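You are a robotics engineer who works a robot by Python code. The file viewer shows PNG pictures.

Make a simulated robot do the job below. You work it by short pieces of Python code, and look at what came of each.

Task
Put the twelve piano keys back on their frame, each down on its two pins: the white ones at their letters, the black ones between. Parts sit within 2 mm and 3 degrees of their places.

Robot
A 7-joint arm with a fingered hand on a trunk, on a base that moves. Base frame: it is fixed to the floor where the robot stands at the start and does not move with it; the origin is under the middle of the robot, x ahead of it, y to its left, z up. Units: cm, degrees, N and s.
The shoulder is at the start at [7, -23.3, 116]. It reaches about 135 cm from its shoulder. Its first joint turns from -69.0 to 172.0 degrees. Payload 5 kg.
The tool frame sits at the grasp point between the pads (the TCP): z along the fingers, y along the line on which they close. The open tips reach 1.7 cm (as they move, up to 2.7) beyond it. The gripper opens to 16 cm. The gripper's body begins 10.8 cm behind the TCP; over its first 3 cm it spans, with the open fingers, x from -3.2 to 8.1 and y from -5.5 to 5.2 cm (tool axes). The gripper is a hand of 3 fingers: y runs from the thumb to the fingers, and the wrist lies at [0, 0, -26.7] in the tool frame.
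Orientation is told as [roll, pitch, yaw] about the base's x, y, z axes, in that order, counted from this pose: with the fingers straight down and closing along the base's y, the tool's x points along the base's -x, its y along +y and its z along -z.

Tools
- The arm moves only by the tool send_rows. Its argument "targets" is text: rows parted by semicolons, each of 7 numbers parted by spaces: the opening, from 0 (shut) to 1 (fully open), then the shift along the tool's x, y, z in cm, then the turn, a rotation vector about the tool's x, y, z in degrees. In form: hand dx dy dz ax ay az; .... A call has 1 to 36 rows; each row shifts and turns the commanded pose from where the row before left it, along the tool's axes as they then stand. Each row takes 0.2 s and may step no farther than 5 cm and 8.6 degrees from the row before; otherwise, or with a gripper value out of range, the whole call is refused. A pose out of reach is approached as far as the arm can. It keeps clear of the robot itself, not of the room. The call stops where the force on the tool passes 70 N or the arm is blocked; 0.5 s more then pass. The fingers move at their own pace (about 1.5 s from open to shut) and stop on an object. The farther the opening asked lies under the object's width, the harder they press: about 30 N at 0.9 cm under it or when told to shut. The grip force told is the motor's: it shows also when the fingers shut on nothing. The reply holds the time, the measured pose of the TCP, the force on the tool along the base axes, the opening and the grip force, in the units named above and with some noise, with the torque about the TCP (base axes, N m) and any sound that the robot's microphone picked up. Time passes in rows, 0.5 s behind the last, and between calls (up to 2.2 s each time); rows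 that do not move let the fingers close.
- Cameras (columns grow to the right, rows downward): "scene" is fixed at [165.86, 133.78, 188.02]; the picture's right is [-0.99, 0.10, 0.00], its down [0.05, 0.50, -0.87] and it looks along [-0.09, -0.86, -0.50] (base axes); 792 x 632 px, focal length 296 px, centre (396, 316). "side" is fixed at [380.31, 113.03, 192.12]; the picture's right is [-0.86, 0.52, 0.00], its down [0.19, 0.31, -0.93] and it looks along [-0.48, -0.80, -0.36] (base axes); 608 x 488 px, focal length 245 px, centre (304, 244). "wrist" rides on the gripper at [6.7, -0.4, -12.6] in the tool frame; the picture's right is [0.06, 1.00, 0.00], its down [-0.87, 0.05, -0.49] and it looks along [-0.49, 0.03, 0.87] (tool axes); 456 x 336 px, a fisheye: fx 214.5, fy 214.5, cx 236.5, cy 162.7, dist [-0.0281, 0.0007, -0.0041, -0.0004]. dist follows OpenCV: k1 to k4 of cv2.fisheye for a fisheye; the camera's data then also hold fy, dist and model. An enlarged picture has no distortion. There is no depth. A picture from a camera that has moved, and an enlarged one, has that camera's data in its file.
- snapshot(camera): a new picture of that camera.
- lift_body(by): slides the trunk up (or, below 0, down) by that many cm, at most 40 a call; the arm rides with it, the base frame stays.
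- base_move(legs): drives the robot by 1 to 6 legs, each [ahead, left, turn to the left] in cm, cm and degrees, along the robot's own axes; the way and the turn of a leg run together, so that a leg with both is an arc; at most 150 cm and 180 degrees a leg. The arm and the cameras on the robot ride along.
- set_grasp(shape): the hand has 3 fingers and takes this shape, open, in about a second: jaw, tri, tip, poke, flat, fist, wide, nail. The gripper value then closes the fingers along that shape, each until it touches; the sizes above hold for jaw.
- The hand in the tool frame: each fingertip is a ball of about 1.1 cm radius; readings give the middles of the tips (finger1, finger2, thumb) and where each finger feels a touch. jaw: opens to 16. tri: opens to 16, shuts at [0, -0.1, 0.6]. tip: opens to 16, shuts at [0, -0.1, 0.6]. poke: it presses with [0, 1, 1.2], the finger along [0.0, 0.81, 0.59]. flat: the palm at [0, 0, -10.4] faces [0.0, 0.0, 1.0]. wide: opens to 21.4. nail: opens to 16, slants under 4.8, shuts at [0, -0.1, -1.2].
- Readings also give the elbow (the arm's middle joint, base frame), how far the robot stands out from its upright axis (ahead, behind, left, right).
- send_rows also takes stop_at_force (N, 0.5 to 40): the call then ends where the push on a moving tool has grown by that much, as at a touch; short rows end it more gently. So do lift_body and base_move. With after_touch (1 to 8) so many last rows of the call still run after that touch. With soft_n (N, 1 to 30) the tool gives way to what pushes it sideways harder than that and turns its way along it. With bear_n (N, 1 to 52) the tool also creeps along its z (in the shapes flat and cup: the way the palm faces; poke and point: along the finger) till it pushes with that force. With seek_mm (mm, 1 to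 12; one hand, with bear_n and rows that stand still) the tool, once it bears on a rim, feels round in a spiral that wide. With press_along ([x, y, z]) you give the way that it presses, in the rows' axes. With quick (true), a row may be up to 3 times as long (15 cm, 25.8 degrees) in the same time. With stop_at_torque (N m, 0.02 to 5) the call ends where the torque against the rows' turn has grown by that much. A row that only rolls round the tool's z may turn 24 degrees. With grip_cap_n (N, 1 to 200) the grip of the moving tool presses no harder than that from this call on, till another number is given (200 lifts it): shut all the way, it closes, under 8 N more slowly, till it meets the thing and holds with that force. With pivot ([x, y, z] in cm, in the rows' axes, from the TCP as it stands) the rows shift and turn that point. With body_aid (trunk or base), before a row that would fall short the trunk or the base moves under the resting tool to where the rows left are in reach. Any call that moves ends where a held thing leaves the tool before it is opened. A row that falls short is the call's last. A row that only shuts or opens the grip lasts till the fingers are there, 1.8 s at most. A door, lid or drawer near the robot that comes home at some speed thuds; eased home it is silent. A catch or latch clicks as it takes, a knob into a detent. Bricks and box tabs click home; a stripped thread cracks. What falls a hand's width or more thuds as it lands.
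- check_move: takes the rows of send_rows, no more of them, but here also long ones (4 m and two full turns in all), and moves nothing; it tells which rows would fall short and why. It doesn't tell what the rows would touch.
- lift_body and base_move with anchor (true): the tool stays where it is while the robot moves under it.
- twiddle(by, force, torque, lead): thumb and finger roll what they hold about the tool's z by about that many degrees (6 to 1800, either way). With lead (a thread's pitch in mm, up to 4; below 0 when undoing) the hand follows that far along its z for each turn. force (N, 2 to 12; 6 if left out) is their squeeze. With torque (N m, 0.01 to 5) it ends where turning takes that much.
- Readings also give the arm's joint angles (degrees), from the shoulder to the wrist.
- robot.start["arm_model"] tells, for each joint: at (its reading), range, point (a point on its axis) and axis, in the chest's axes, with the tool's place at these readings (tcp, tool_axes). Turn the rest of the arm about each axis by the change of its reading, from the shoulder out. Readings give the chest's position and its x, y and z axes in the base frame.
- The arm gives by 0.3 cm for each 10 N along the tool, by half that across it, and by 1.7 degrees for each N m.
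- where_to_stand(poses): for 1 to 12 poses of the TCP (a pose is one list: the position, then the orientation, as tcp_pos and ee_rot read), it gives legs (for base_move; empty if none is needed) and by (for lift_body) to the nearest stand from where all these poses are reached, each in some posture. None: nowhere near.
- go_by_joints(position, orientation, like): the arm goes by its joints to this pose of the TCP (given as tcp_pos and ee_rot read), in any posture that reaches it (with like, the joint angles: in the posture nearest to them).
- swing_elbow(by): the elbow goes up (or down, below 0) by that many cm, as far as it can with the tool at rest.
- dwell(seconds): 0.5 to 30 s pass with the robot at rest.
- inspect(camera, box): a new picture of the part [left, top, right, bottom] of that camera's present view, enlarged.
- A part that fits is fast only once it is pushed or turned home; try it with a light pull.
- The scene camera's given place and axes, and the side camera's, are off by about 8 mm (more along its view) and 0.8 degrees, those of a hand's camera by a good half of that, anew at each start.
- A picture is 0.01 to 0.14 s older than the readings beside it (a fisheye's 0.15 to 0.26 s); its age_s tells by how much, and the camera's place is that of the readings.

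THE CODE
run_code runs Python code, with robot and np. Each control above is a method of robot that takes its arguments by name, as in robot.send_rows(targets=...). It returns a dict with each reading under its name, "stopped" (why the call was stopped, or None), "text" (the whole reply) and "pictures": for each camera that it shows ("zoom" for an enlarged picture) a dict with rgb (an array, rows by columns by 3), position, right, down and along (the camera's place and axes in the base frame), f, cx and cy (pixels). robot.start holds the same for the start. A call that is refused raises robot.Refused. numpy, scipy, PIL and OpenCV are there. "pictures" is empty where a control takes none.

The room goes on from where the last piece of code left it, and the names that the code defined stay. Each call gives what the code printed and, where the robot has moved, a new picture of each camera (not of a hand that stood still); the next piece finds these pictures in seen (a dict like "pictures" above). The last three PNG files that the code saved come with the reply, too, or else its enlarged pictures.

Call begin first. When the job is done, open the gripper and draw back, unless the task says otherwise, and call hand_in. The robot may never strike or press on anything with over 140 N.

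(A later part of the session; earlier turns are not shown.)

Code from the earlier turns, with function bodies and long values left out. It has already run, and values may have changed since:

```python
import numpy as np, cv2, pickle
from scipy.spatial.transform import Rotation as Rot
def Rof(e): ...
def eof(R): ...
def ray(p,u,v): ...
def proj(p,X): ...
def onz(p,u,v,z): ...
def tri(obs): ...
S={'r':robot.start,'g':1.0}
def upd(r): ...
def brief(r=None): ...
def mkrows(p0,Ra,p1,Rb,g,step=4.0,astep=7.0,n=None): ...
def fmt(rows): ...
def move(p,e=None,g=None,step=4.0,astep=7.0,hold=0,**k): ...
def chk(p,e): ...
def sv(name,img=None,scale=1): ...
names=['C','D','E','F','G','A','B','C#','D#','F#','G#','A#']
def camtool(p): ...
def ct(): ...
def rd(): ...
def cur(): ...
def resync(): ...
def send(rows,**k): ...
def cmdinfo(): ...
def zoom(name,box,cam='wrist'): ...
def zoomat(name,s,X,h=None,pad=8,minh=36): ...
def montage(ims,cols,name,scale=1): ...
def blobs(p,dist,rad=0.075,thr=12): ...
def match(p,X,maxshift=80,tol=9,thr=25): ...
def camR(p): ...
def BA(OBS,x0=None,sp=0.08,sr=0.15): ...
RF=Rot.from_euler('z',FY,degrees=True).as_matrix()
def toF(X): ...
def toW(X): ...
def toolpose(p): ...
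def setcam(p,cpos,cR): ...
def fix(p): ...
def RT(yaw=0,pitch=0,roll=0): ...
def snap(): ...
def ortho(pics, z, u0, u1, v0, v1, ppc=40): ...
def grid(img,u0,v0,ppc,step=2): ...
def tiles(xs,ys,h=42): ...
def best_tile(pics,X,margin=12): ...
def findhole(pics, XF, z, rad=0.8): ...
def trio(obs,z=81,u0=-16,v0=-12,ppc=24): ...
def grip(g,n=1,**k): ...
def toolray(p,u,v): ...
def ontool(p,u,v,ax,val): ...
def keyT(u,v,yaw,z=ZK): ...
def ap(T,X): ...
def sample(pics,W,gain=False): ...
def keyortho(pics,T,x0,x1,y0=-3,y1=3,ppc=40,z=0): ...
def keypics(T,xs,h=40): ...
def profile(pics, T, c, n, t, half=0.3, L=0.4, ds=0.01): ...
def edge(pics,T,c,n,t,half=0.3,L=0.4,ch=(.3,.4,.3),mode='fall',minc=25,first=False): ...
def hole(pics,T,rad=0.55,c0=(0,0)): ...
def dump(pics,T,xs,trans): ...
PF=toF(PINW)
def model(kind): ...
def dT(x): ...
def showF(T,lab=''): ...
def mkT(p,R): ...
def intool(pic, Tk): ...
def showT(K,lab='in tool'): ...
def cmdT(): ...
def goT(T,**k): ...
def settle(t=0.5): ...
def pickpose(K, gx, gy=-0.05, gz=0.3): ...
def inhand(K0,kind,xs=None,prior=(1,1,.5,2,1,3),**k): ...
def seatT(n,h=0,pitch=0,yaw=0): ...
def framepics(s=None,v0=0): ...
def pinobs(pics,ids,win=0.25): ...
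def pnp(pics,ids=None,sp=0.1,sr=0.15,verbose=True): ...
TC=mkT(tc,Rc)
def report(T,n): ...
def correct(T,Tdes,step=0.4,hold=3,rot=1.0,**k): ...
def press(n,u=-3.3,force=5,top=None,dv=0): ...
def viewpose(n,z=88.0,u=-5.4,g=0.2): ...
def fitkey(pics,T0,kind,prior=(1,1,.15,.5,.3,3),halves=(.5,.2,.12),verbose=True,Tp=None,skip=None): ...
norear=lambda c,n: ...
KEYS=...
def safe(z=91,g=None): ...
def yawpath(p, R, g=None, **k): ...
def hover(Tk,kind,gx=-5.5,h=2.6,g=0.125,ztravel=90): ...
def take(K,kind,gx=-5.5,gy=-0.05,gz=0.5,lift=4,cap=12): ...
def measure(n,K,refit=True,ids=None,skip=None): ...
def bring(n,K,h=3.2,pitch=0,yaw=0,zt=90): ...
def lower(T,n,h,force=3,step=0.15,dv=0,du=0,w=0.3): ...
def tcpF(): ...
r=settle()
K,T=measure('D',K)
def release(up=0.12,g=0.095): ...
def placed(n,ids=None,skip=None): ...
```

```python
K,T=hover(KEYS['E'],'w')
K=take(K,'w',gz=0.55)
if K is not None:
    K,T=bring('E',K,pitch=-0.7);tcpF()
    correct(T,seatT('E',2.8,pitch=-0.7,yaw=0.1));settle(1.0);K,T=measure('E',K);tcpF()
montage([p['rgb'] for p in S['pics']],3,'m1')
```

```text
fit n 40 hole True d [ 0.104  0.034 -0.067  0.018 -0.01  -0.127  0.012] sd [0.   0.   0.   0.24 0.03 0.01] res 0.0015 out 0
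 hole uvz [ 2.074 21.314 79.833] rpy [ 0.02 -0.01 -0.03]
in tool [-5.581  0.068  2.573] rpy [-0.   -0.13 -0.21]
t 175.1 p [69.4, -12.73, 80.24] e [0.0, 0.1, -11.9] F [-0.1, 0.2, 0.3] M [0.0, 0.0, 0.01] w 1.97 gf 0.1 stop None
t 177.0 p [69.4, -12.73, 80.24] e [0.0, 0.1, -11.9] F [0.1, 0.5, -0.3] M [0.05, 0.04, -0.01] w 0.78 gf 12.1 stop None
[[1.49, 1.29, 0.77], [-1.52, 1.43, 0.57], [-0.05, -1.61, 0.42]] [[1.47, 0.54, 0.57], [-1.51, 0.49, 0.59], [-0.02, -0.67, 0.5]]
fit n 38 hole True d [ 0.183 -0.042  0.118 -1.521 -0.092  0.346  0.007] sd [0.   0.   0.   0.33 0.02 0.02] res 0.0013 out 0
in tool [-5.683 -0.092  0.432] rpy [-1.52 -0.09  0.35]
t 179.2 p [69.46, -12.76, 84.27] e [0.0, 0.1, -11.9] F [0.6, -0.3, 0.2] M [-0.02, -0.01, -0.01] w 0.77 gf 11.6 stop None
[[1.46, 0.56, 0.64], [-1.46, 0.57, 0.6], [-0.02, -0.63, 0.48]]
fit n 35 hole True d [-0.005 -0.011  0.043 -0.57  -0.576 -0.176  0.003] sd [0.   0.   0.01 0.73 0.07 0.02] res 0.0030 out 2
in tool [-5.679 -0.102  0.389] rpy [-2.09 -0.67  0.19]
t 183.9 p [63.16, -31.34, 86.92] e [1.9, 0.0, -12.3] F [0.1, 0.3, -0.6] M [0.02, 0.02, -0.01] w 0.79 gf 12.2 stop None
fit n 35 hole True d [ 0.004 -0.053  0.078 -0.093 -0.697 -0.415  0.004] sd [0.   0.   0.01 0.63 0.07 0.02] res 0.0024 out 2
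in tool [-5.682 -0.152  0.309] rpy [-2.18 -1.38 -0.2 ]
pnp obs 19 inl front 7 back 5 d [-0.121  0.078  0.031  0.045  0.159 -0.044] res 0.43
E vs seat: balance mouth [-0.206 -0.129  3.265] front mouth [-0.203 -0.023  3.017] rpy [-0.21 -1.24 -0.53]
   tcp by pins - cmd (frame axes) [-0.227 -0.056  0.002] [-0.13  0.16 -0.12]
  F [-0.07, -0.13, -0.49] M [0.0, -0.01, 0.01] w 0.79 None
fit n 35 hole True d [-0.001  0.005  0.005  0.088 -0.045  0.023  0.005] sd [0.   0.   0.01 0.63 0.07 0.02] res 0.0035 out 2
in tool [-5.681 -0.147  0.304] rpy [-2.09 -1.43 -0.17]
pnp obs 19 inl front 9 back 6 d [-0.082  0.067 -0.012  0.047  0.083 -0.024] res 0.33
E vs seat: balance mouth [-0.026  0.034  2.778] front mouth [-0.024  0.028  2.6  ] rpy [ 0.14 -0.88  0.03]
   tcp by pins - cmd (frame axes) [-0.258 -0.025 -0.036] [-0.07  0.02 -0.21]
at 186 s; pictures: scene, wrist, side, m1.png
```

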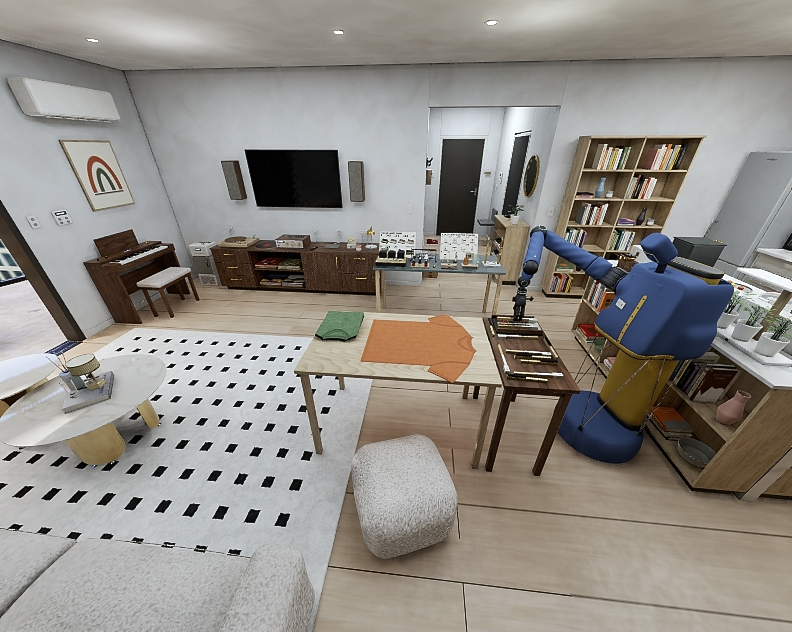

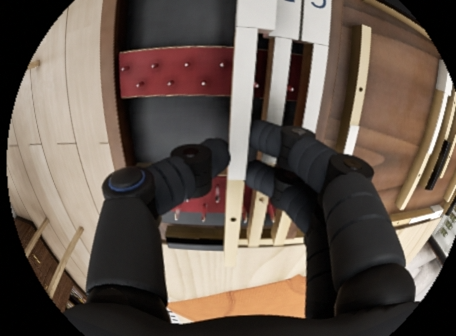

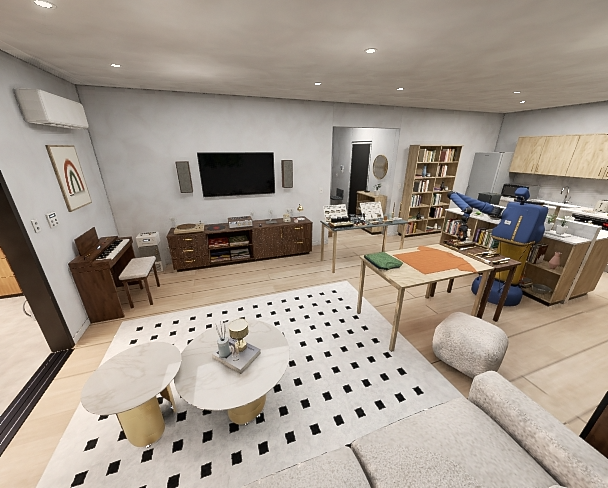

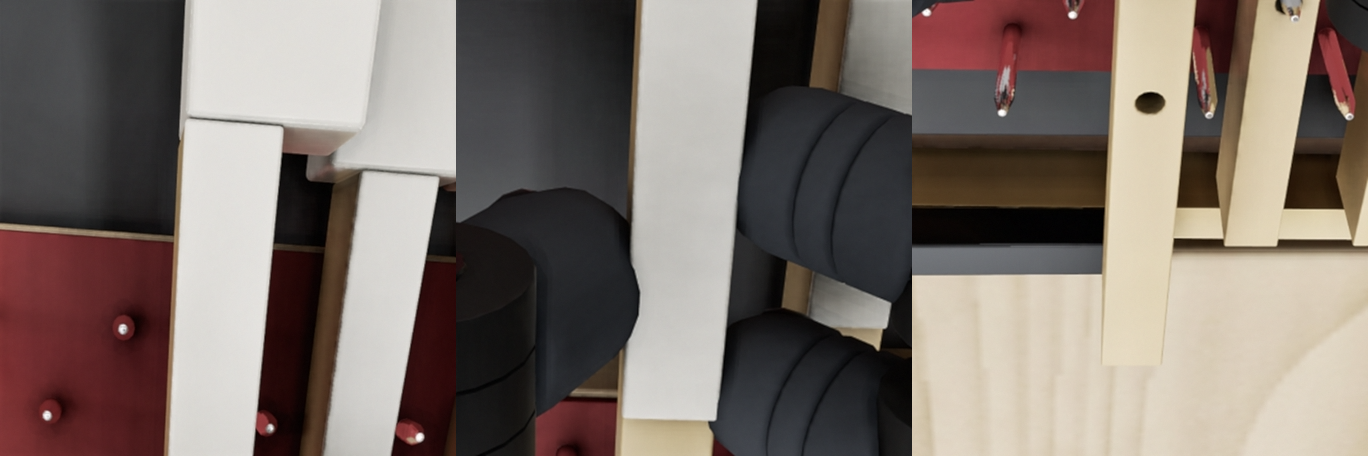

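```python
def errs(T,n):
    D=np.linalg.inv(seatT(n))@T;fl=-11.5 if len(n)==1 else -12.5
    return ap(D,[0,0,-2])-[0,0,-2],ap(D,[fl,0,-2])-[fl,0,-2]
def tcpP(): return (S['Tc']@np.linalg.inv(TC))
def rezero(): S['cp']=tcpP()[:3,3].copy()
def down(n,K,T,dz,gain=(0.6,0.6),force=3.5,w=0.5,dv=0):
    a,b=errs(T,n);e=(1-w)*a+w*b;d=RF@np.array([-e[0]*gain[0],(dv-e[1])*gain[1],0])
    p0,R=cur();rows=mkrows(p0,R,p0+d+[0,0,-0.01],R,S['g'],n=1)
    if dz>0: rows+=mkrows(p0,R,p0+[0,0,-dz],R,S['g'],step=0.15)
    rows+=[[S['g'],0,0,0,0,0,0]]*2
    r=send(rows,stop_at_force=force);st=r['stopped'];r=settle(0.7);print('  down:',st and st[:18],'F',r['mean force'])
    K,T=measure(n,K);print('  tcp z %.2f'%tcpP()[2,3]);return K,T
rezero()
K,T=down('E',K,T,0.7,dv=-0.02)
K,T=down('E',K,T,tcpP()[2,3]-85.38)
montage([p['rgb'] for p in S['pics']],3,'m1')
```

```text
down: None F [-0.08, 0.06, -0.54]
fit n 35 hole True d [ 0.     0.008 -0.005  0.025  0.045  0.08   0.005] sd [0.   0.   0.01 0.63 0.07 0.02] res 0.0026 out 2
in tool [-5.681 -0.139  0.31 ] rpy [-2.07 -1.38 -0.1 ]
pnp obs 18 inl front 8 back 6 d [ 0.033  0.064  0.029  0.007  0.064 -0.048] res 0.27
E vs seat: balance mouth [ 0.018 -0.043  2.041] front mouth [ 0.02  -0.075  1.871] rpy [ 0.18 -0.85  0.16]
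  tcp z 85.86
  down: None F [0.31, -0.02, -0.37]
fit n 35 hole True d [-0.001 -0.012  0.013  0.076 -0.12  -0.12   0.005] sd [0.   0.   0.01 0.63 0.07 0.02] res 0.0021 out 1
in tool [-5.681 -0.15   0.297] rpy [-1.99 -1.5  -0.21]
pnp obs 19 inl front 8 back 6 d [ 0.06   0.023  0.002  0.007  0.071 -0.056] res 0.34
E vs seat: balance mouth [ 0.046 -0.006  1.468] front mouth [ 0.048 -0.009  1.281] rpy [ 0.24 -0.93  0.01]
  tcp z 85.28
at 191 s; pictures: scene, wrist, side, m1.png
```

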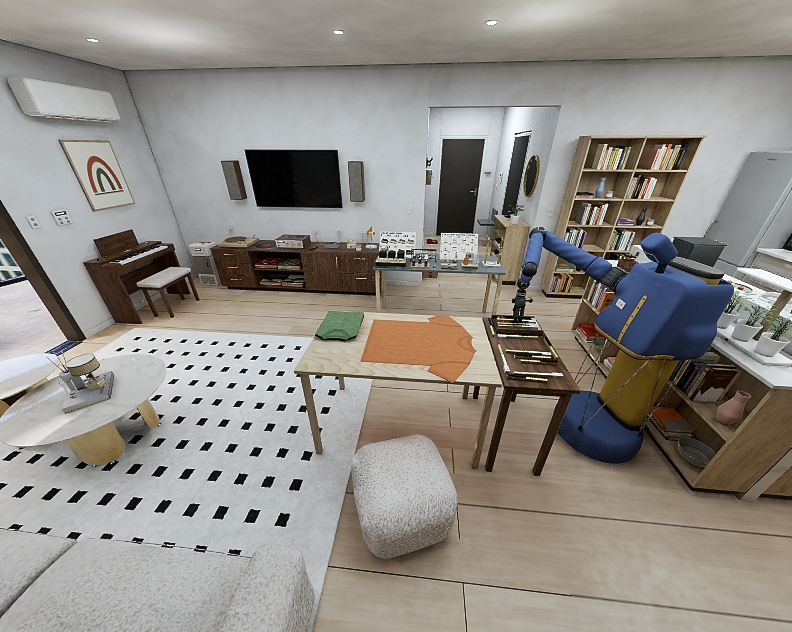

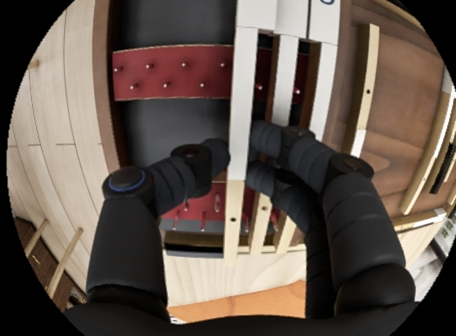

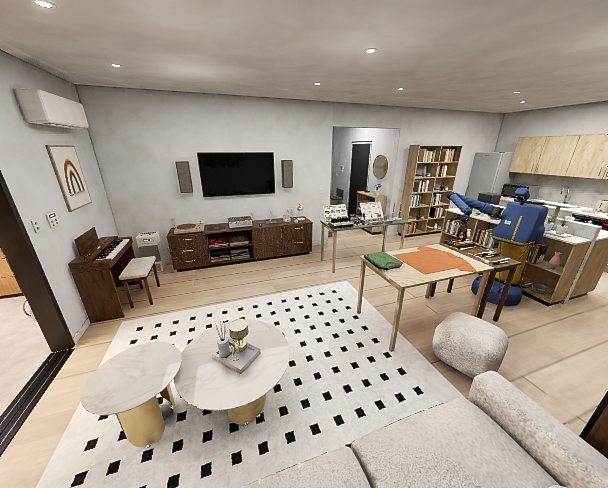

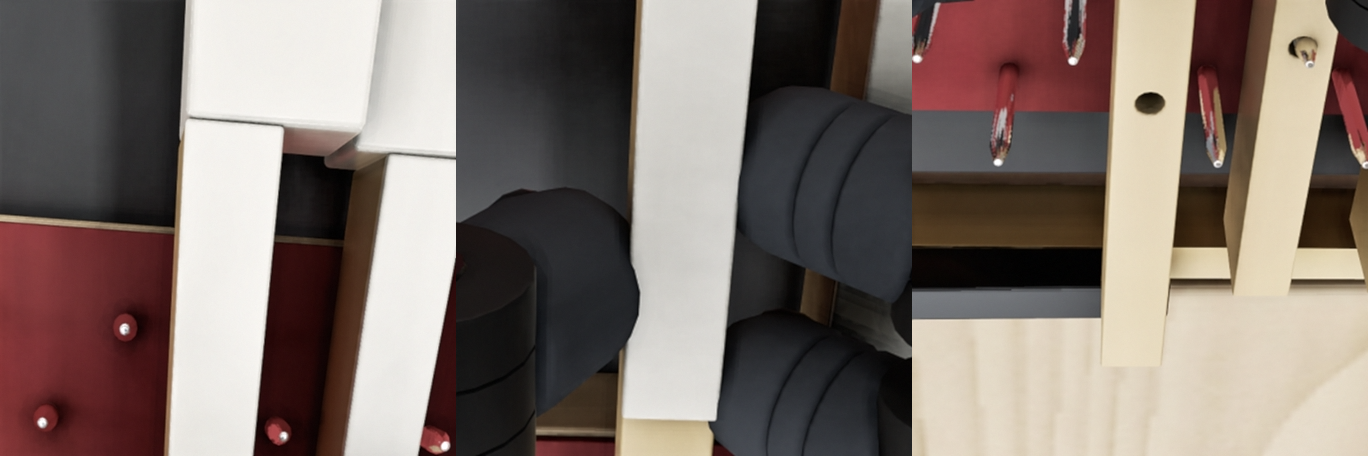

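```python
release(up=0.08);viewpose('E')
T=placed('E');montage([p['rgb'] for p in S['pics']],3,'m0')
a,b=errs(T,'E')
if max(a[2],b[2])<0.2:
    K,T=hover(KEYS['F'],'w',g=0.12)
    montage([p['rgb'] for p in S['pics']],3,'m1')
```

```text
t 192.7 p [63.33, -31.39, 85.39] e [2.2, 0.4, -11.7] F [0.0, -0.2, 0.2] M [0.02, 0.01, 0.02] w 1.53 gf 0.2 stop None
pnp obs 19 inl front 9 back 5 d [-0.004  0.063  0.009  0.003  0.114 -0.05 ] res 0.29
fit n 34 hole False d [-0.208 -0.001  1.572  0.129 -4.986 -0.08   0.009] sd [0.01 0.   0.06 0.74 0.44 0.03] res 0.0033 out 0
E vs seat: balance mouth [-0.034  0.003  1.579] front mouth [0.01 0.02 0.58] rpy [ 0.13 -4.99 -0.09]
at 195 s; pictures: scene, wrist, side, m0.png
```

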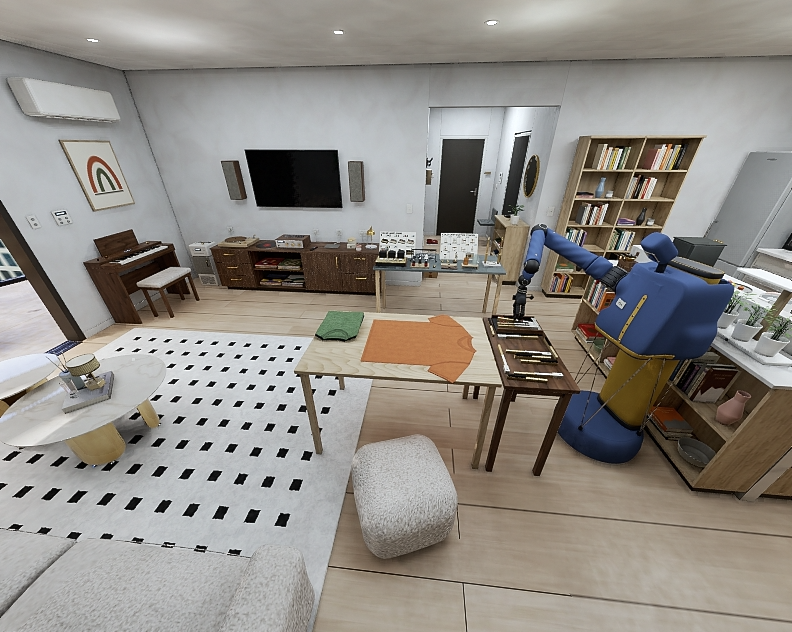

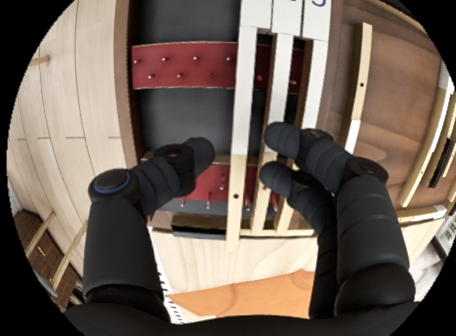

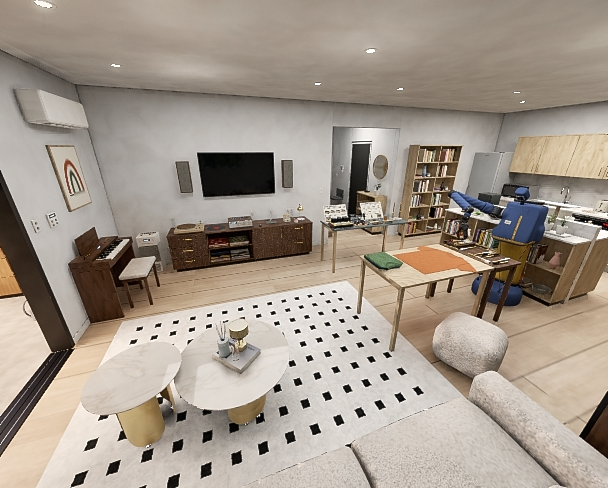

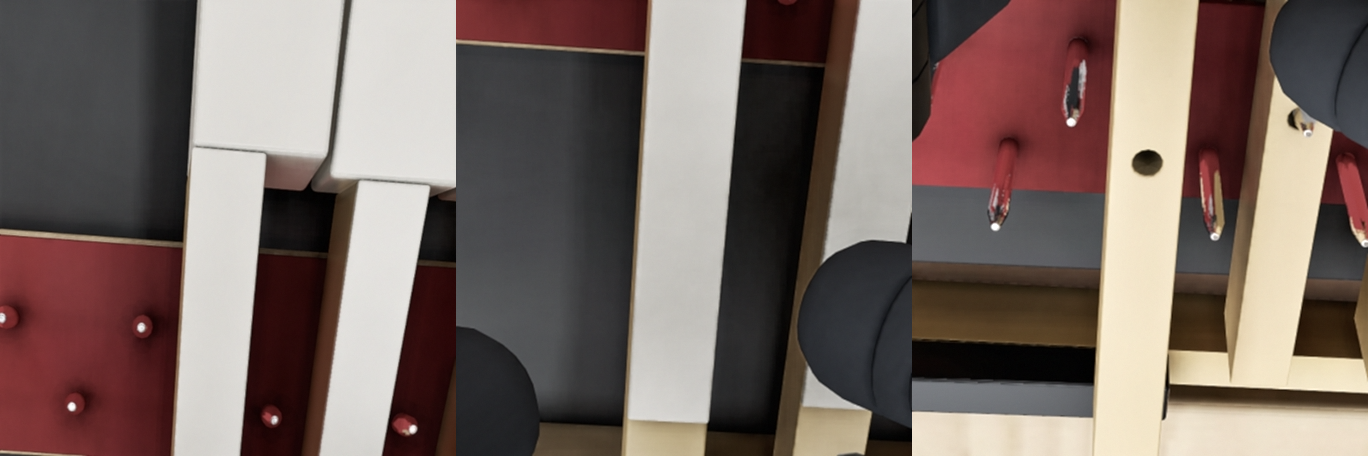

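```python
def tap(n,u,z0,z1,force=3,dv=0,g=0.02):
    v=PF[names.index(n),1]+dv
    move(toW([u,v,max(z0+0.8,S['cp'][2])]),RT(0),step=2)
    r=grip(g,2);print(r['width'],r['fingertips'],r['grasp_force'])
    move(toW([u,v,z0]),RT(0),step=1,hold=1)
    r=move(toW([u,v,z1]),RT(0),step=0.12,hold=1,stop_at_force=force)
    r=settle();print('tap z',r['tcp_pos'][2],'F',r['mean force'],'touch',r.get('touch'))
    move(toW([u,v,88]),RT(0),step=1)
tap('E',0.0,87.5,85.85)
viewpose('E');T=placed('E');montage([p['rgb'] for p in S['pics']],3,'m0')
```

```text
0.32 [[1.51, 1.22, 0.6], [-1.49, 1.11, 0.66], [-0.01, -1.28, 0.37]] 0.1
tap z 85.76 F [-0.08, 0.06, 2.35] touch [None, None, [-0.03, -1.36, 1.66]]
pnp obs 19 inl front 9 back 6 d [-0.025  0.05   0.     0.007  0.089 -0.03 ] res 0.32
fit n 34 hole False d [ 0.031 -0.048 -0.025  0.57  -0.094 -0.243  0.013] sd [0.01 0.   0.04 0.7  0.39 0.02] res 0.0010 out 0
E vs seat: balance mouth [ 0.034 -0.028 -0.025] front mouth [ 0.034  0.021 -0.043] rpy [ 0.57 -0.09 -0.24]
at 205 s; pictures: scene, wrist, side, m0.png
```

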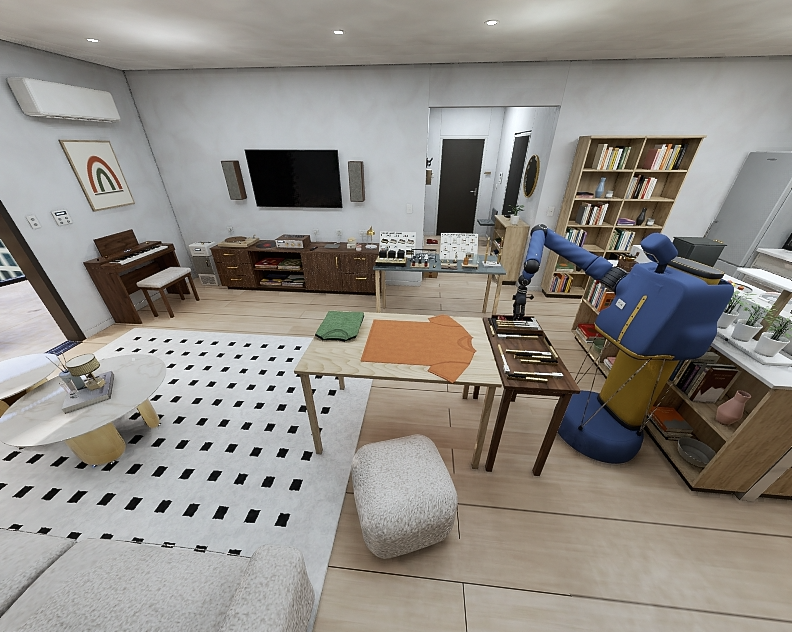

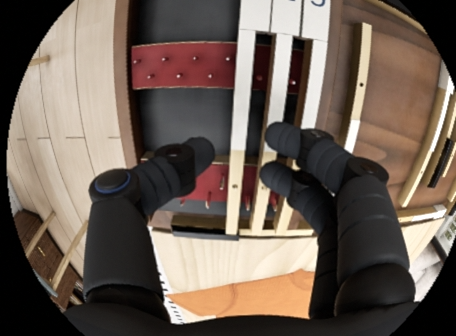

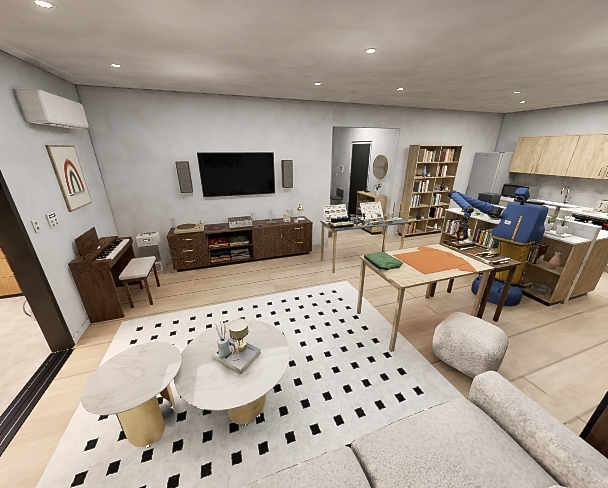

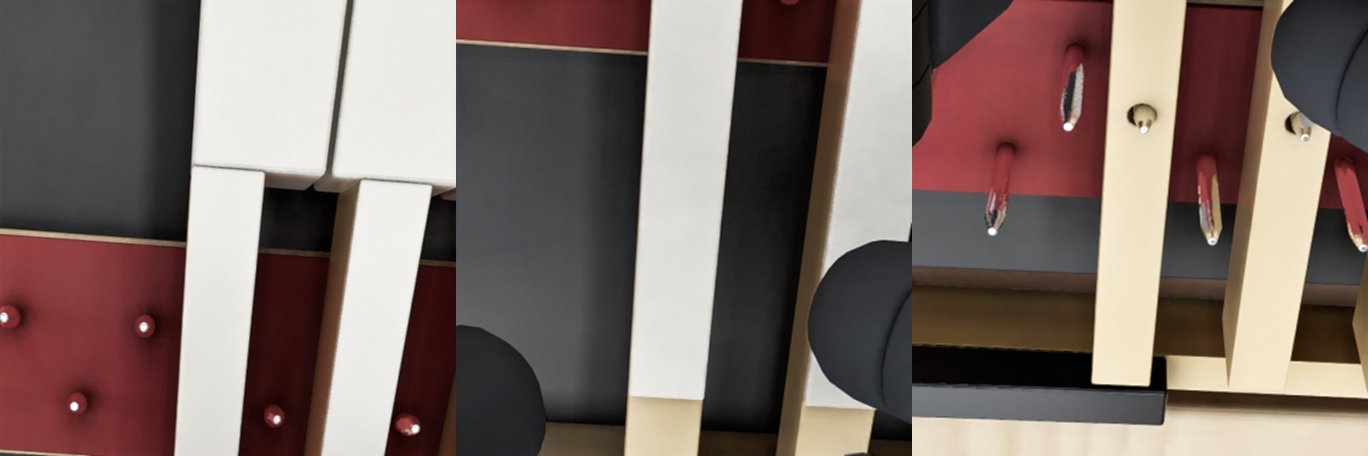

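```python
K,T=hover(KEYS['F'],'w',g=0.12)
K=take(K,'w',gz=0.6)
def shiftv(T,dv): T=T.copy();T[:3,3]+=RF@[0,dv,0];return T
if K is not None:
    K,T=bring('F',K,pitch=-0.7);tcpF();rezero()
    correct(T,shiftv(seatT('F',2.8,pitch=-0.7,yaw=-0.1),-0.04));settle(1.0);K,T=measure('F',K);tcpF()
montage([p['rgb'] for p in S['pics']],3,'m1')
```

```text
fit n 40 hole True d [ 0.026  0.036 -0.055  0.016 -0.115 -0.28   0.011] sd [0.   0.   0.   0.24 0.03 0.01] res 0.0016 out 0
 hole uvz [-0.174 52.236 79.845] rpy [ 0.02 -0.12 -0.08]
in tool [-5.456  0.073  2.443] rpy [ 0.19  0.01 -0.36]
t 214.1 p [73.98, 18.0, 80.67] e [-0.1, 0.0, -12.3] F [-0.2, -0.4, 0.4] M [0.04, -0.02, -0.01] w 1.89 gf 0.0 stop None
t 216.1 p [73.98, 18.0, 80.67] e [-0.1, 0.0, -12.3] F [-0.7, -0.6, -0.2] M [-0.02, -0.02, -0.02] w 0.88 gf 11.9 stop None
[[1.53, 1.5, 0.61], [-1.47, 1.53, 0.59], [0.02, -1.47, 0.4]] [[1.49, 0.62, 0.62], [-1.55, 0.66, 0.62], [0.02, -0.6, 0.54]]
fit n 38 hole True d [ 0.092  0.131 -0.01  -1.353 -0.307  0.984  0.009] sd [0.   0.   0.   0.34 0.02 0.02] res 0.0016 out 2
in tool [-5.592  0.081  0.61 ] rpy [-1.36 -0.29  0.99]
t 218.3 p [73.95, 17.99, 84.51] e [-0.1, 0.0, -12.3] F [0.1, 0.7, -0.7] M [0.01, -0.01, -0.01] w 0.85 gf 12.0 stop None
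[[1.52, 0.55, 0.59], [-1.52, 0.72, 0.54], [-0.05, -0.63, 0.52]]
fit n 36 hole True d [-0.002 -0.047  0.025 -0.022 -0.452 -0.339  0.006] sd [0.   0.   0.   0.65 0.03 0.02] res 0.0016 out 2
in tool [-5.591  0.034  0.584] rpy [-1.37 -0.76  0.66]
t 225.1 p [63.18, -32.77, 87.06] e [1.1, 0.1, -12.8] F [-0.7, 0.3, -0.4] M [0.0, 0.0, 0.0] w 0.84 gf 12.2 stop None
fit n 34 hole True d [ 0.017 -0.013  0.036 -0.442 -0.38  -0.068  0.002] sd [0.   0.   0.01 0.64 0.07 0.02] res 0.0028 out 0
in tool [-5.607  0.022  0.548] rpy [-1.82 -1.14  0.6 ]
pnp obs 18 inl front 8 back 6 d [-0.02  -0.038  0.025  0.027  0.008 -0.009] res 0.28
F vs seat: balance mouth [ 0.034 -0.156  3.137] front mouth [ 0.036 -0.131  2.93 ] rpy [-0.7  -1.03 -0.13]
   tcp by pins - cmd (frame axes) [ 0.006 -0.11  -0.095] [-0.26  0.05 -0.06]
  F [0.06, 0.08, -0.33] M [0.01, -0.01, 0.03] w 0.85 None
fit n 34 hole True d [-0.003 -0.041  0.077  0.21  -0.684 -0.339  0.002] sd [0.   0.   0.01 0.66 0.08 0.02] res 0.0033 out 1
in tool [-5.603 -0.016  0.469] rpy [-1.6  -1.83  0.28]
pnp obs 18 inl front 8 back 7 d [ 0.008  0.085  0.04   0.025 -0.034  0.012] res 0.36
F vs seat: balance mouth [ 0.055 -0.056  2.895] front mouth [0.06  0.038 2.569] rpy [ 0.63 -1.62 -0.47]
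   tcp by pins - cmd (frame axes) [ 0.024  0.002 -0.006] [ 0.15 -0.19 -0.08]
at 227 s; pictures: scene, wrist, side, m1.png
```

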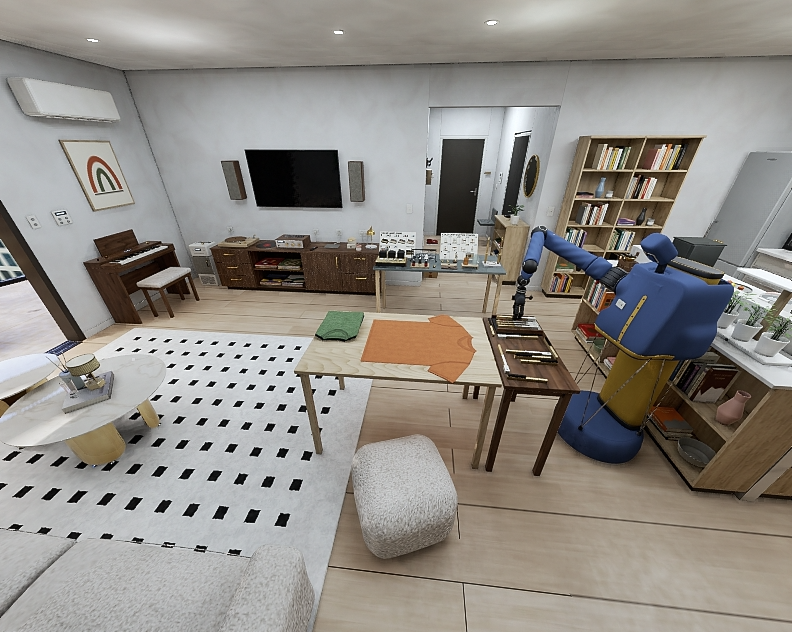

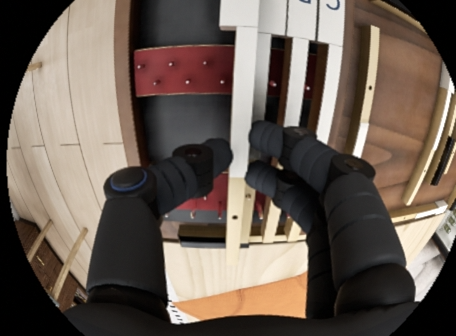

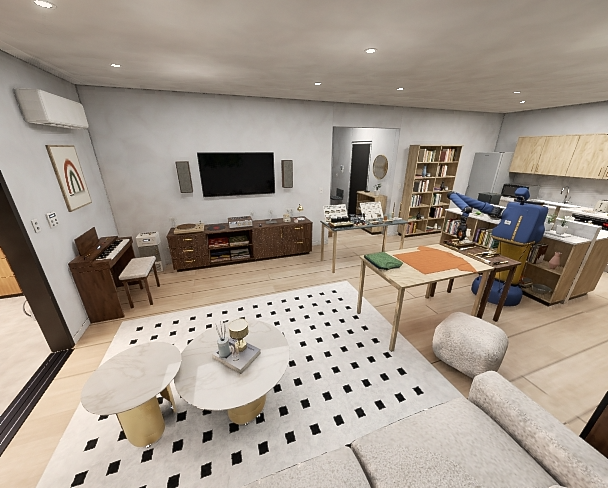

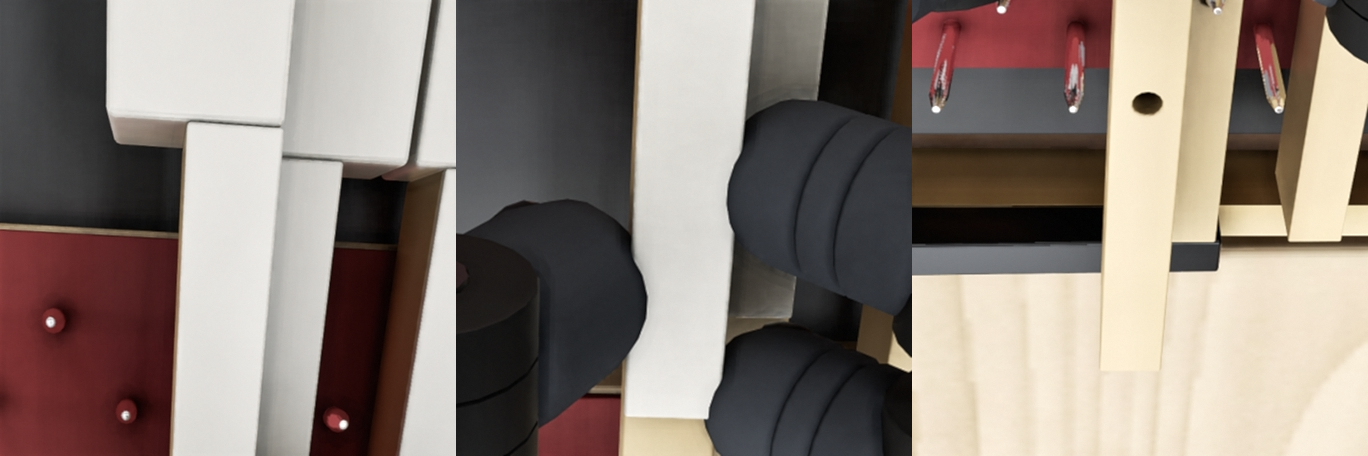

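```python
correct(T,shiftv(seatT('F',2.65,pitch=-0.7,yaw=0.0),-0.04));K,T=measure('F',K)
K,T=down('F',K,T,0.55,dv=-0.04)
montage([p['rgb'] for p in S['pics']],3,'m1')
```

```text
F [0.29, -0.33, -0.15] M [-0.02, 0.0, -0.02] w 0.88 None
fit n 34 hole True d [ 0.001 -0.005 -0.002  0.116  0.005 -0.054  0.003] sd [0.   0.   0.01 0.65 0.08 0.02] res 0.0033 out 2
in tool [-5.604 -0.022  0.471] rpy [-1.48 -1.83  0.23]
pnp obs 18 inl front 8 back 7 d [ 0.046  0.04   0.02   0.014 -0.007  0.032] res 0.32
F vs seat: balance mouth [-0.009 -0.053  2.644] front mouth [-0.009 -0.049  2.531] rpy [ 0.11 -0.57 -0.02]
  down: None F [0.38, -0.1, -0.48]
fit n 34 hole True d [-0.     0.001  0.001  0.1   -0.017  0.004  0.004] sd [0.   0.   0.01 0.65 0.07 0.02] res 0.0022 out 3
in tool [-5.604 -0.021  0.47 ] rpy [-1.38 -1.84  0.23]
pnp obs 18 inl front 8 back 6 d [-0.003  0.116  0.045  0.042 -0.009  0.026] res 0.28
F vs seat: balance mouth [0.    0.035 2.057] front mouth [0.001 0.039 1.94 ] rpy [ 0.2  -0.58 -0.02]
  tcp z 86.10
at 230 s; pictures: scene, wrist, side, m1.png
```

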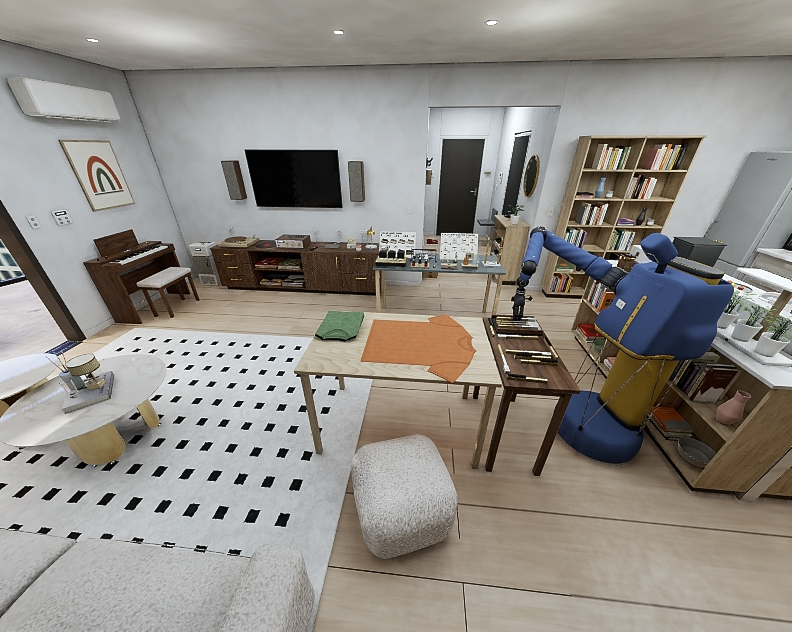

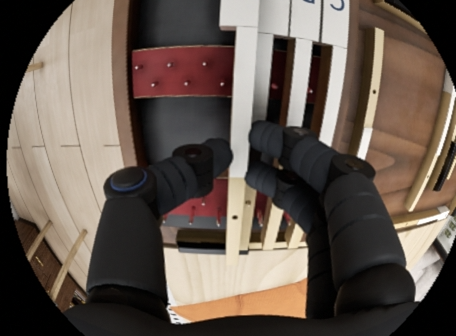

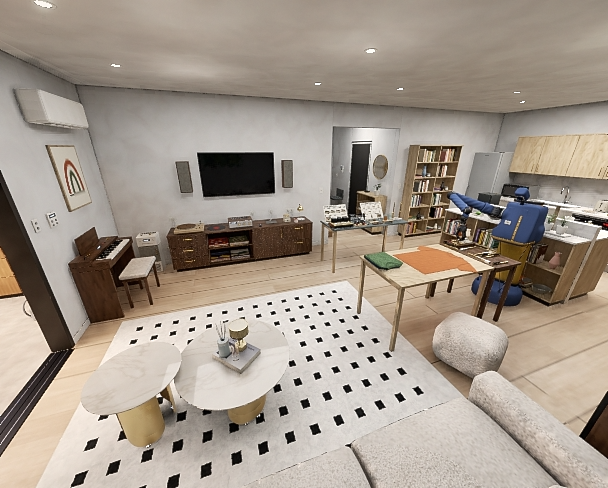

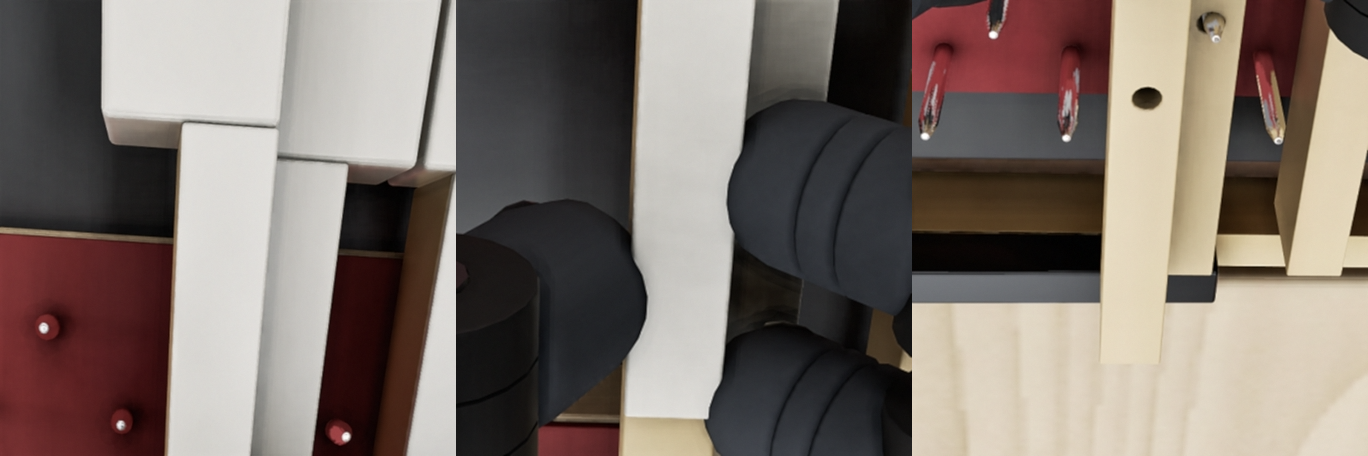

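```python
K,T=down('F',K,T,tcpP()[2,3]-85.5,dv=-0.04,gain=(0.6,0.7))
a,b=errs(T,'F')
if abs(b[1])<0.09 and a[2]<1.75:
    release(up=0);viewpose('F');T=placed('F')
montage([p['rgb'] for p in S['pics']],3,'m1')
```

```text
down: stopped in row 7:  F [0.22, -0.01, 0.91]
fit n 34 hole True d [-0.001 -0.012  0.015  0.192 -0.131  0.015  0.011] sd [0.   0.   0.01 0.65 0.07 0.02] res 0.0024 out 3
in tool [-5.603 -0.032  0.455] rpy [-1.19 -1.97  0.25]
pnp obs 18 inl front 8 back 6 d [-0.072  0.002  0.031 -0.02  -0.038  0.082] res 0.3
F vs seat: balance mouth [ 0.013 -0.013  1.619] front mouth [ 0.014 -0.013  1.473] rpy [ 0.41 -0.73  0.  ]
  tcp z 85.65
t 234.0 p [63.25, -32.62, 85.59] e [1.6, 1.3, -12.4] F [0.3, -0.7, -0.1] M [0.02, -0.01, 0.0] w 1.5 gf 0.0 stop None
pnp obs 18 inl front 8 back 7 d [-0.043  0.075  0.037 -0.046  0.091 -0.073] res 0.34
fit n 34 hole False d [-0.172 -0.049  1.399  0.864 -4.415  0.254  0.01 ] sd [0.01 0.   0.05 0.78 0.39 0.03] res 0.0028 out 0
F vs seat: balance mouth [-0.018 -0.019  1.405] front mouth [ 0.016 -0.063  0.52 ] rpy [ 0.86 -4.42  0.22]
at 236 s; pictures: scene, wrist, side, m1.png
```

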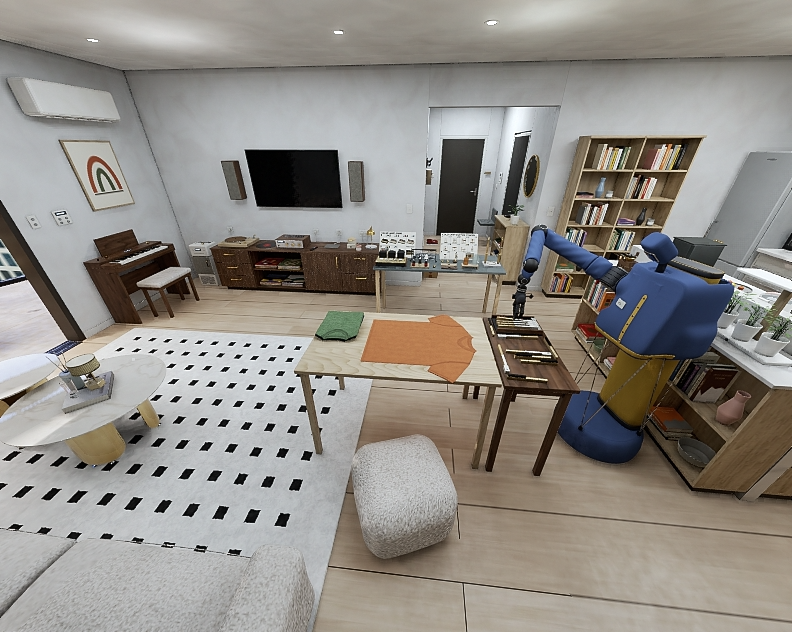

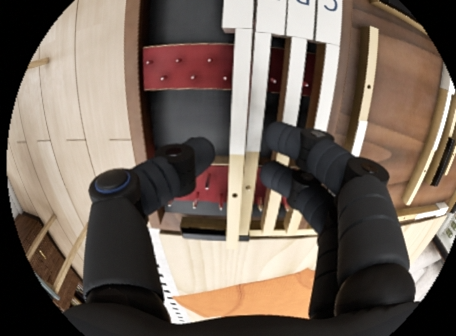

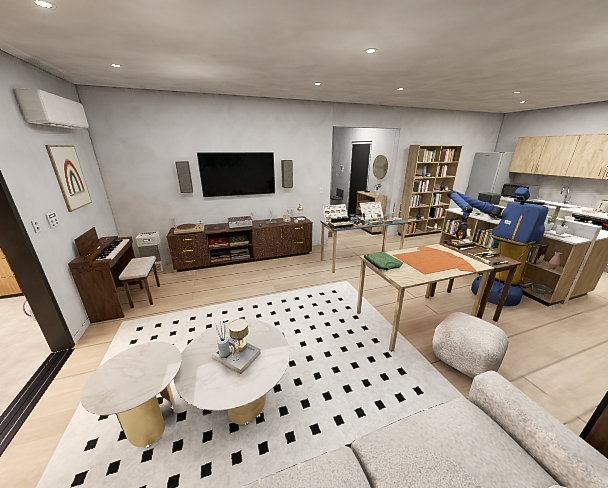

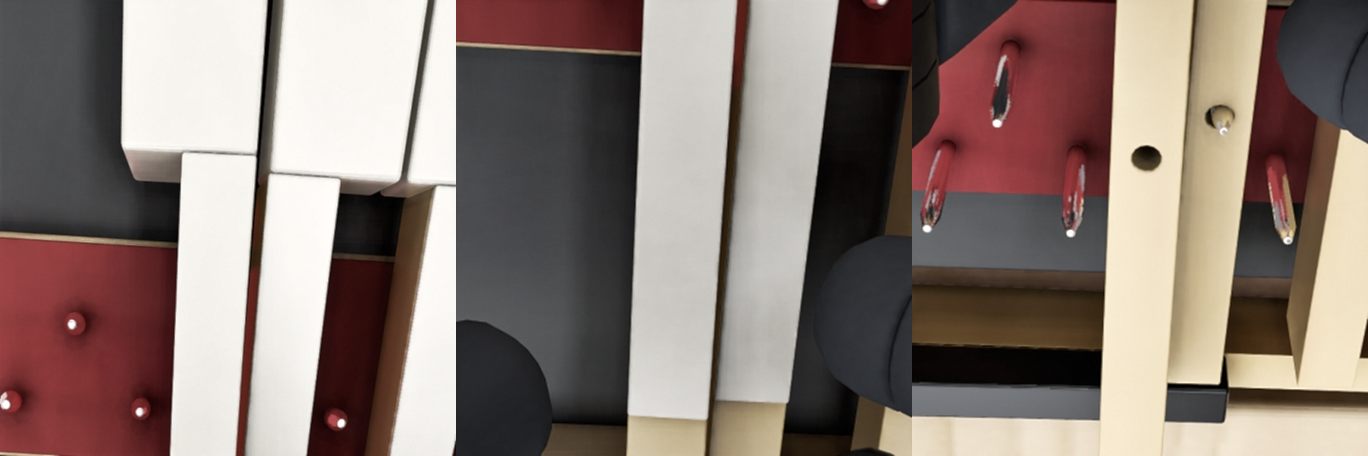

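```python
tap('F',0.0,87.4,85.85)
viewpose('F');T=placed('F');montage([p['rgb'] for p in S['pics']],3,'m0')
safe(90);move(toW([-4,14.5,90]),RT(0,5),g=0.4,step=3,hold=4);settle()
Tg=KEYS['G'];pics=keypics(Tg,[-17,-12.5,-6.5,2.5]);Tg=fitkey(pics,Tg,'w',prior=(1,1,.2,.3,.3,3));showF(Tg);KEYS['G']=Tg
tl=[fix(snap())]+tiles([160,240],[45,120,195])
sv('o1',grid(ortho(tl,81.95,-14,10,6,20,36),-14,6,36,1))
```

```text
0.34 [[1.5, 1.25, 0.56], [-1.5, 1.23, 0.64], [0.0, -1.25, 0.53]] 0.0
STOPPED stopped in row 12: the force on the tool changed by as much as was asked; the commanded pose now lies on the row's line, as far along as the tool got
tap z 86.11 F [0.08, 0.86, 0.62] touch [None, [-1.65, 0.49, 1.08], [-0.1, -0.79, 1.44]]
pnp obs 18 inl front 8 back 7 d [-0.085  0.104  0.03  -0.024 -0.061  0.035] res 0.27
fit n 34 hole False d [-0.117 -0.195  1.055  2.087 -3.234  0.175  0.008] sd [0.01 0.   0.05 0.86 0.38 0.02] res 0.0036 out 0
F vs seat: balance mouth [-0.004 -0.122  1.059] front mouth [ 0.014 -0.145  0.41 ] rpy [ 2.08 -3.24  0.12]
fit n 42 hole True d [ 0.064 -0.071 -0.103 -0.059  0.148  0.252  0.008] sd [0.   0.   0.01 0.28 0.04 0.02] res 0.0028 out 0
 hole uvz [-10.816  14.62   79.797] rpy [  -0.06    0.15 -178.25]
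at 249 s; pictures: scene, wrist, side, m0.png, o1.png
```

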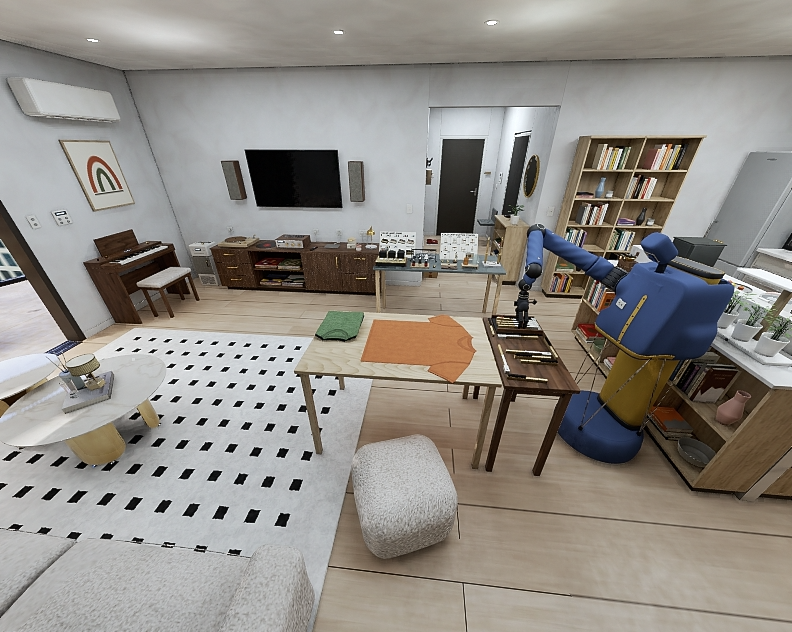

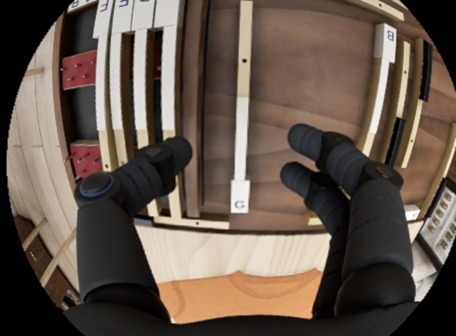

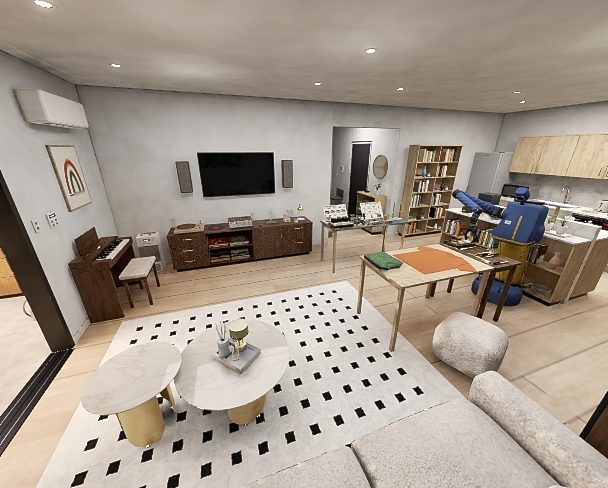

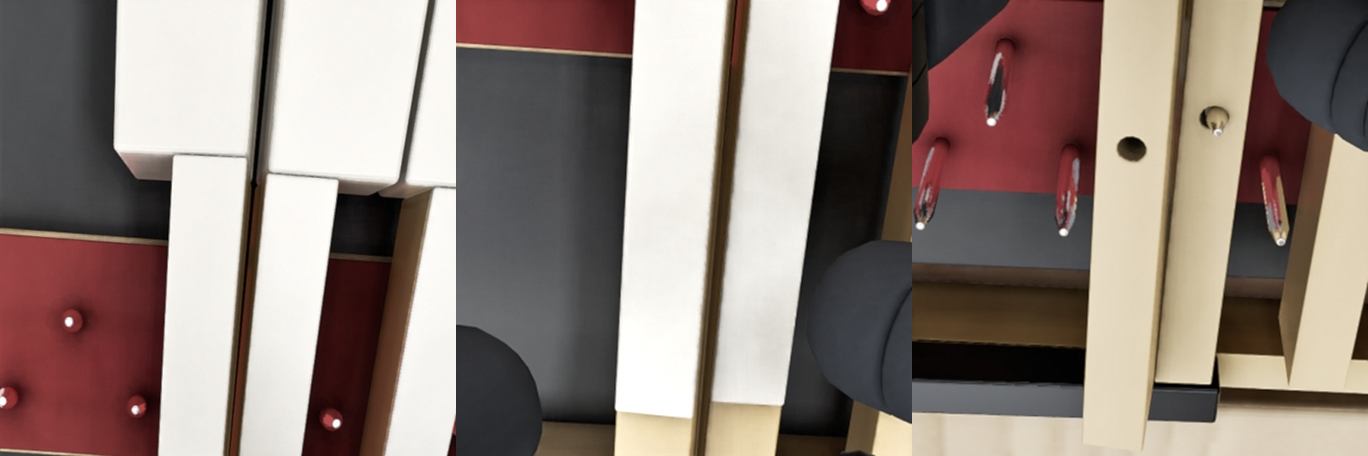

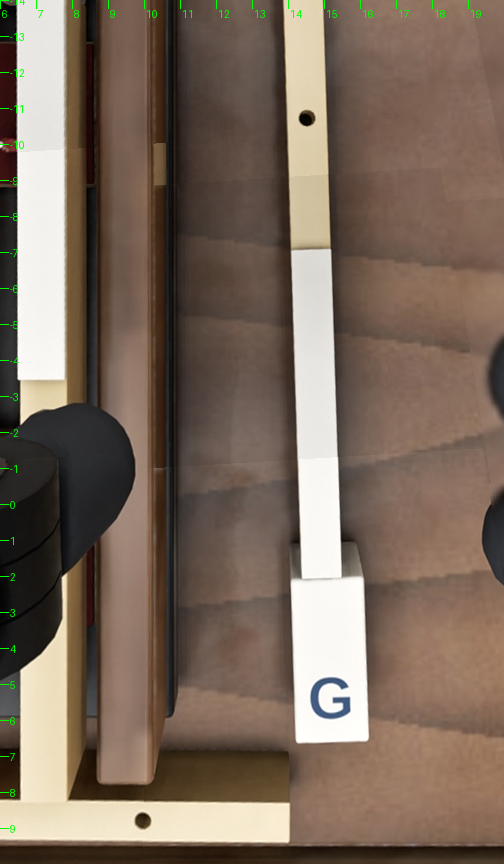

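```python
def tap2(n,u,ztop0,ztop1,force=4,dv=0.0,roll=-10,g=0.13):
    v=PF[names.index(n),1]+dv;R=RT(0,0,roll);b=R@np.array([0,2.1,0.6])
    f=lambda z:toW([u,v,z+1.35])-b
    p=f(ztop0+1.5);safe(p[2])
    move(np.r_[p[:2],max(p[2],S['cp'][2])],R,g=g,step=3)
    move(f(ztop0),R,step=1,hold=3)
    r=move(f(ztop1),R,step=0.12,hold=1,stop_at_force=force)
    r=settle();print('tap top z',round((np.array(r['tcp_pos'])+b)[2]-1.35,2),'F',r['mean force'],'touch',r.get('touch'))
    move(S['cp']+[0,0,2.5],step=1)
tap2('F',-0.2,85.0,83.2,dv=-0.05)
viewpose('F');T=placed('F');montage([p['rgb'] for p in S['pics']],3,'m0')
```

```text
tap top z 83.4 F [-0.43, 0.08, 1.94] touch [[1.64, 1.91, 1.82], [-1.33, 1.9, 1.9], None]
pnp obs 19 inl front 8 back 8 d [-0.129  0.088  0.107 -0.016 -0.016  0.016] res 0.2
fit n 34 hole False d [-0.007  0.013 -0.076  0.391  0.322  0.239  0.007] sd [0.   0.   0.04 0.7  0.4  0.02] res 0.0009 out 0
F vs seat: balance mouth [-0.019  0.026 -0.076] front mouth [-0.018 -0.022 -0.011] rpy [0.39 0.32 0.24]
at 260 s; pictures: scene, wrist, side, m0.png
```

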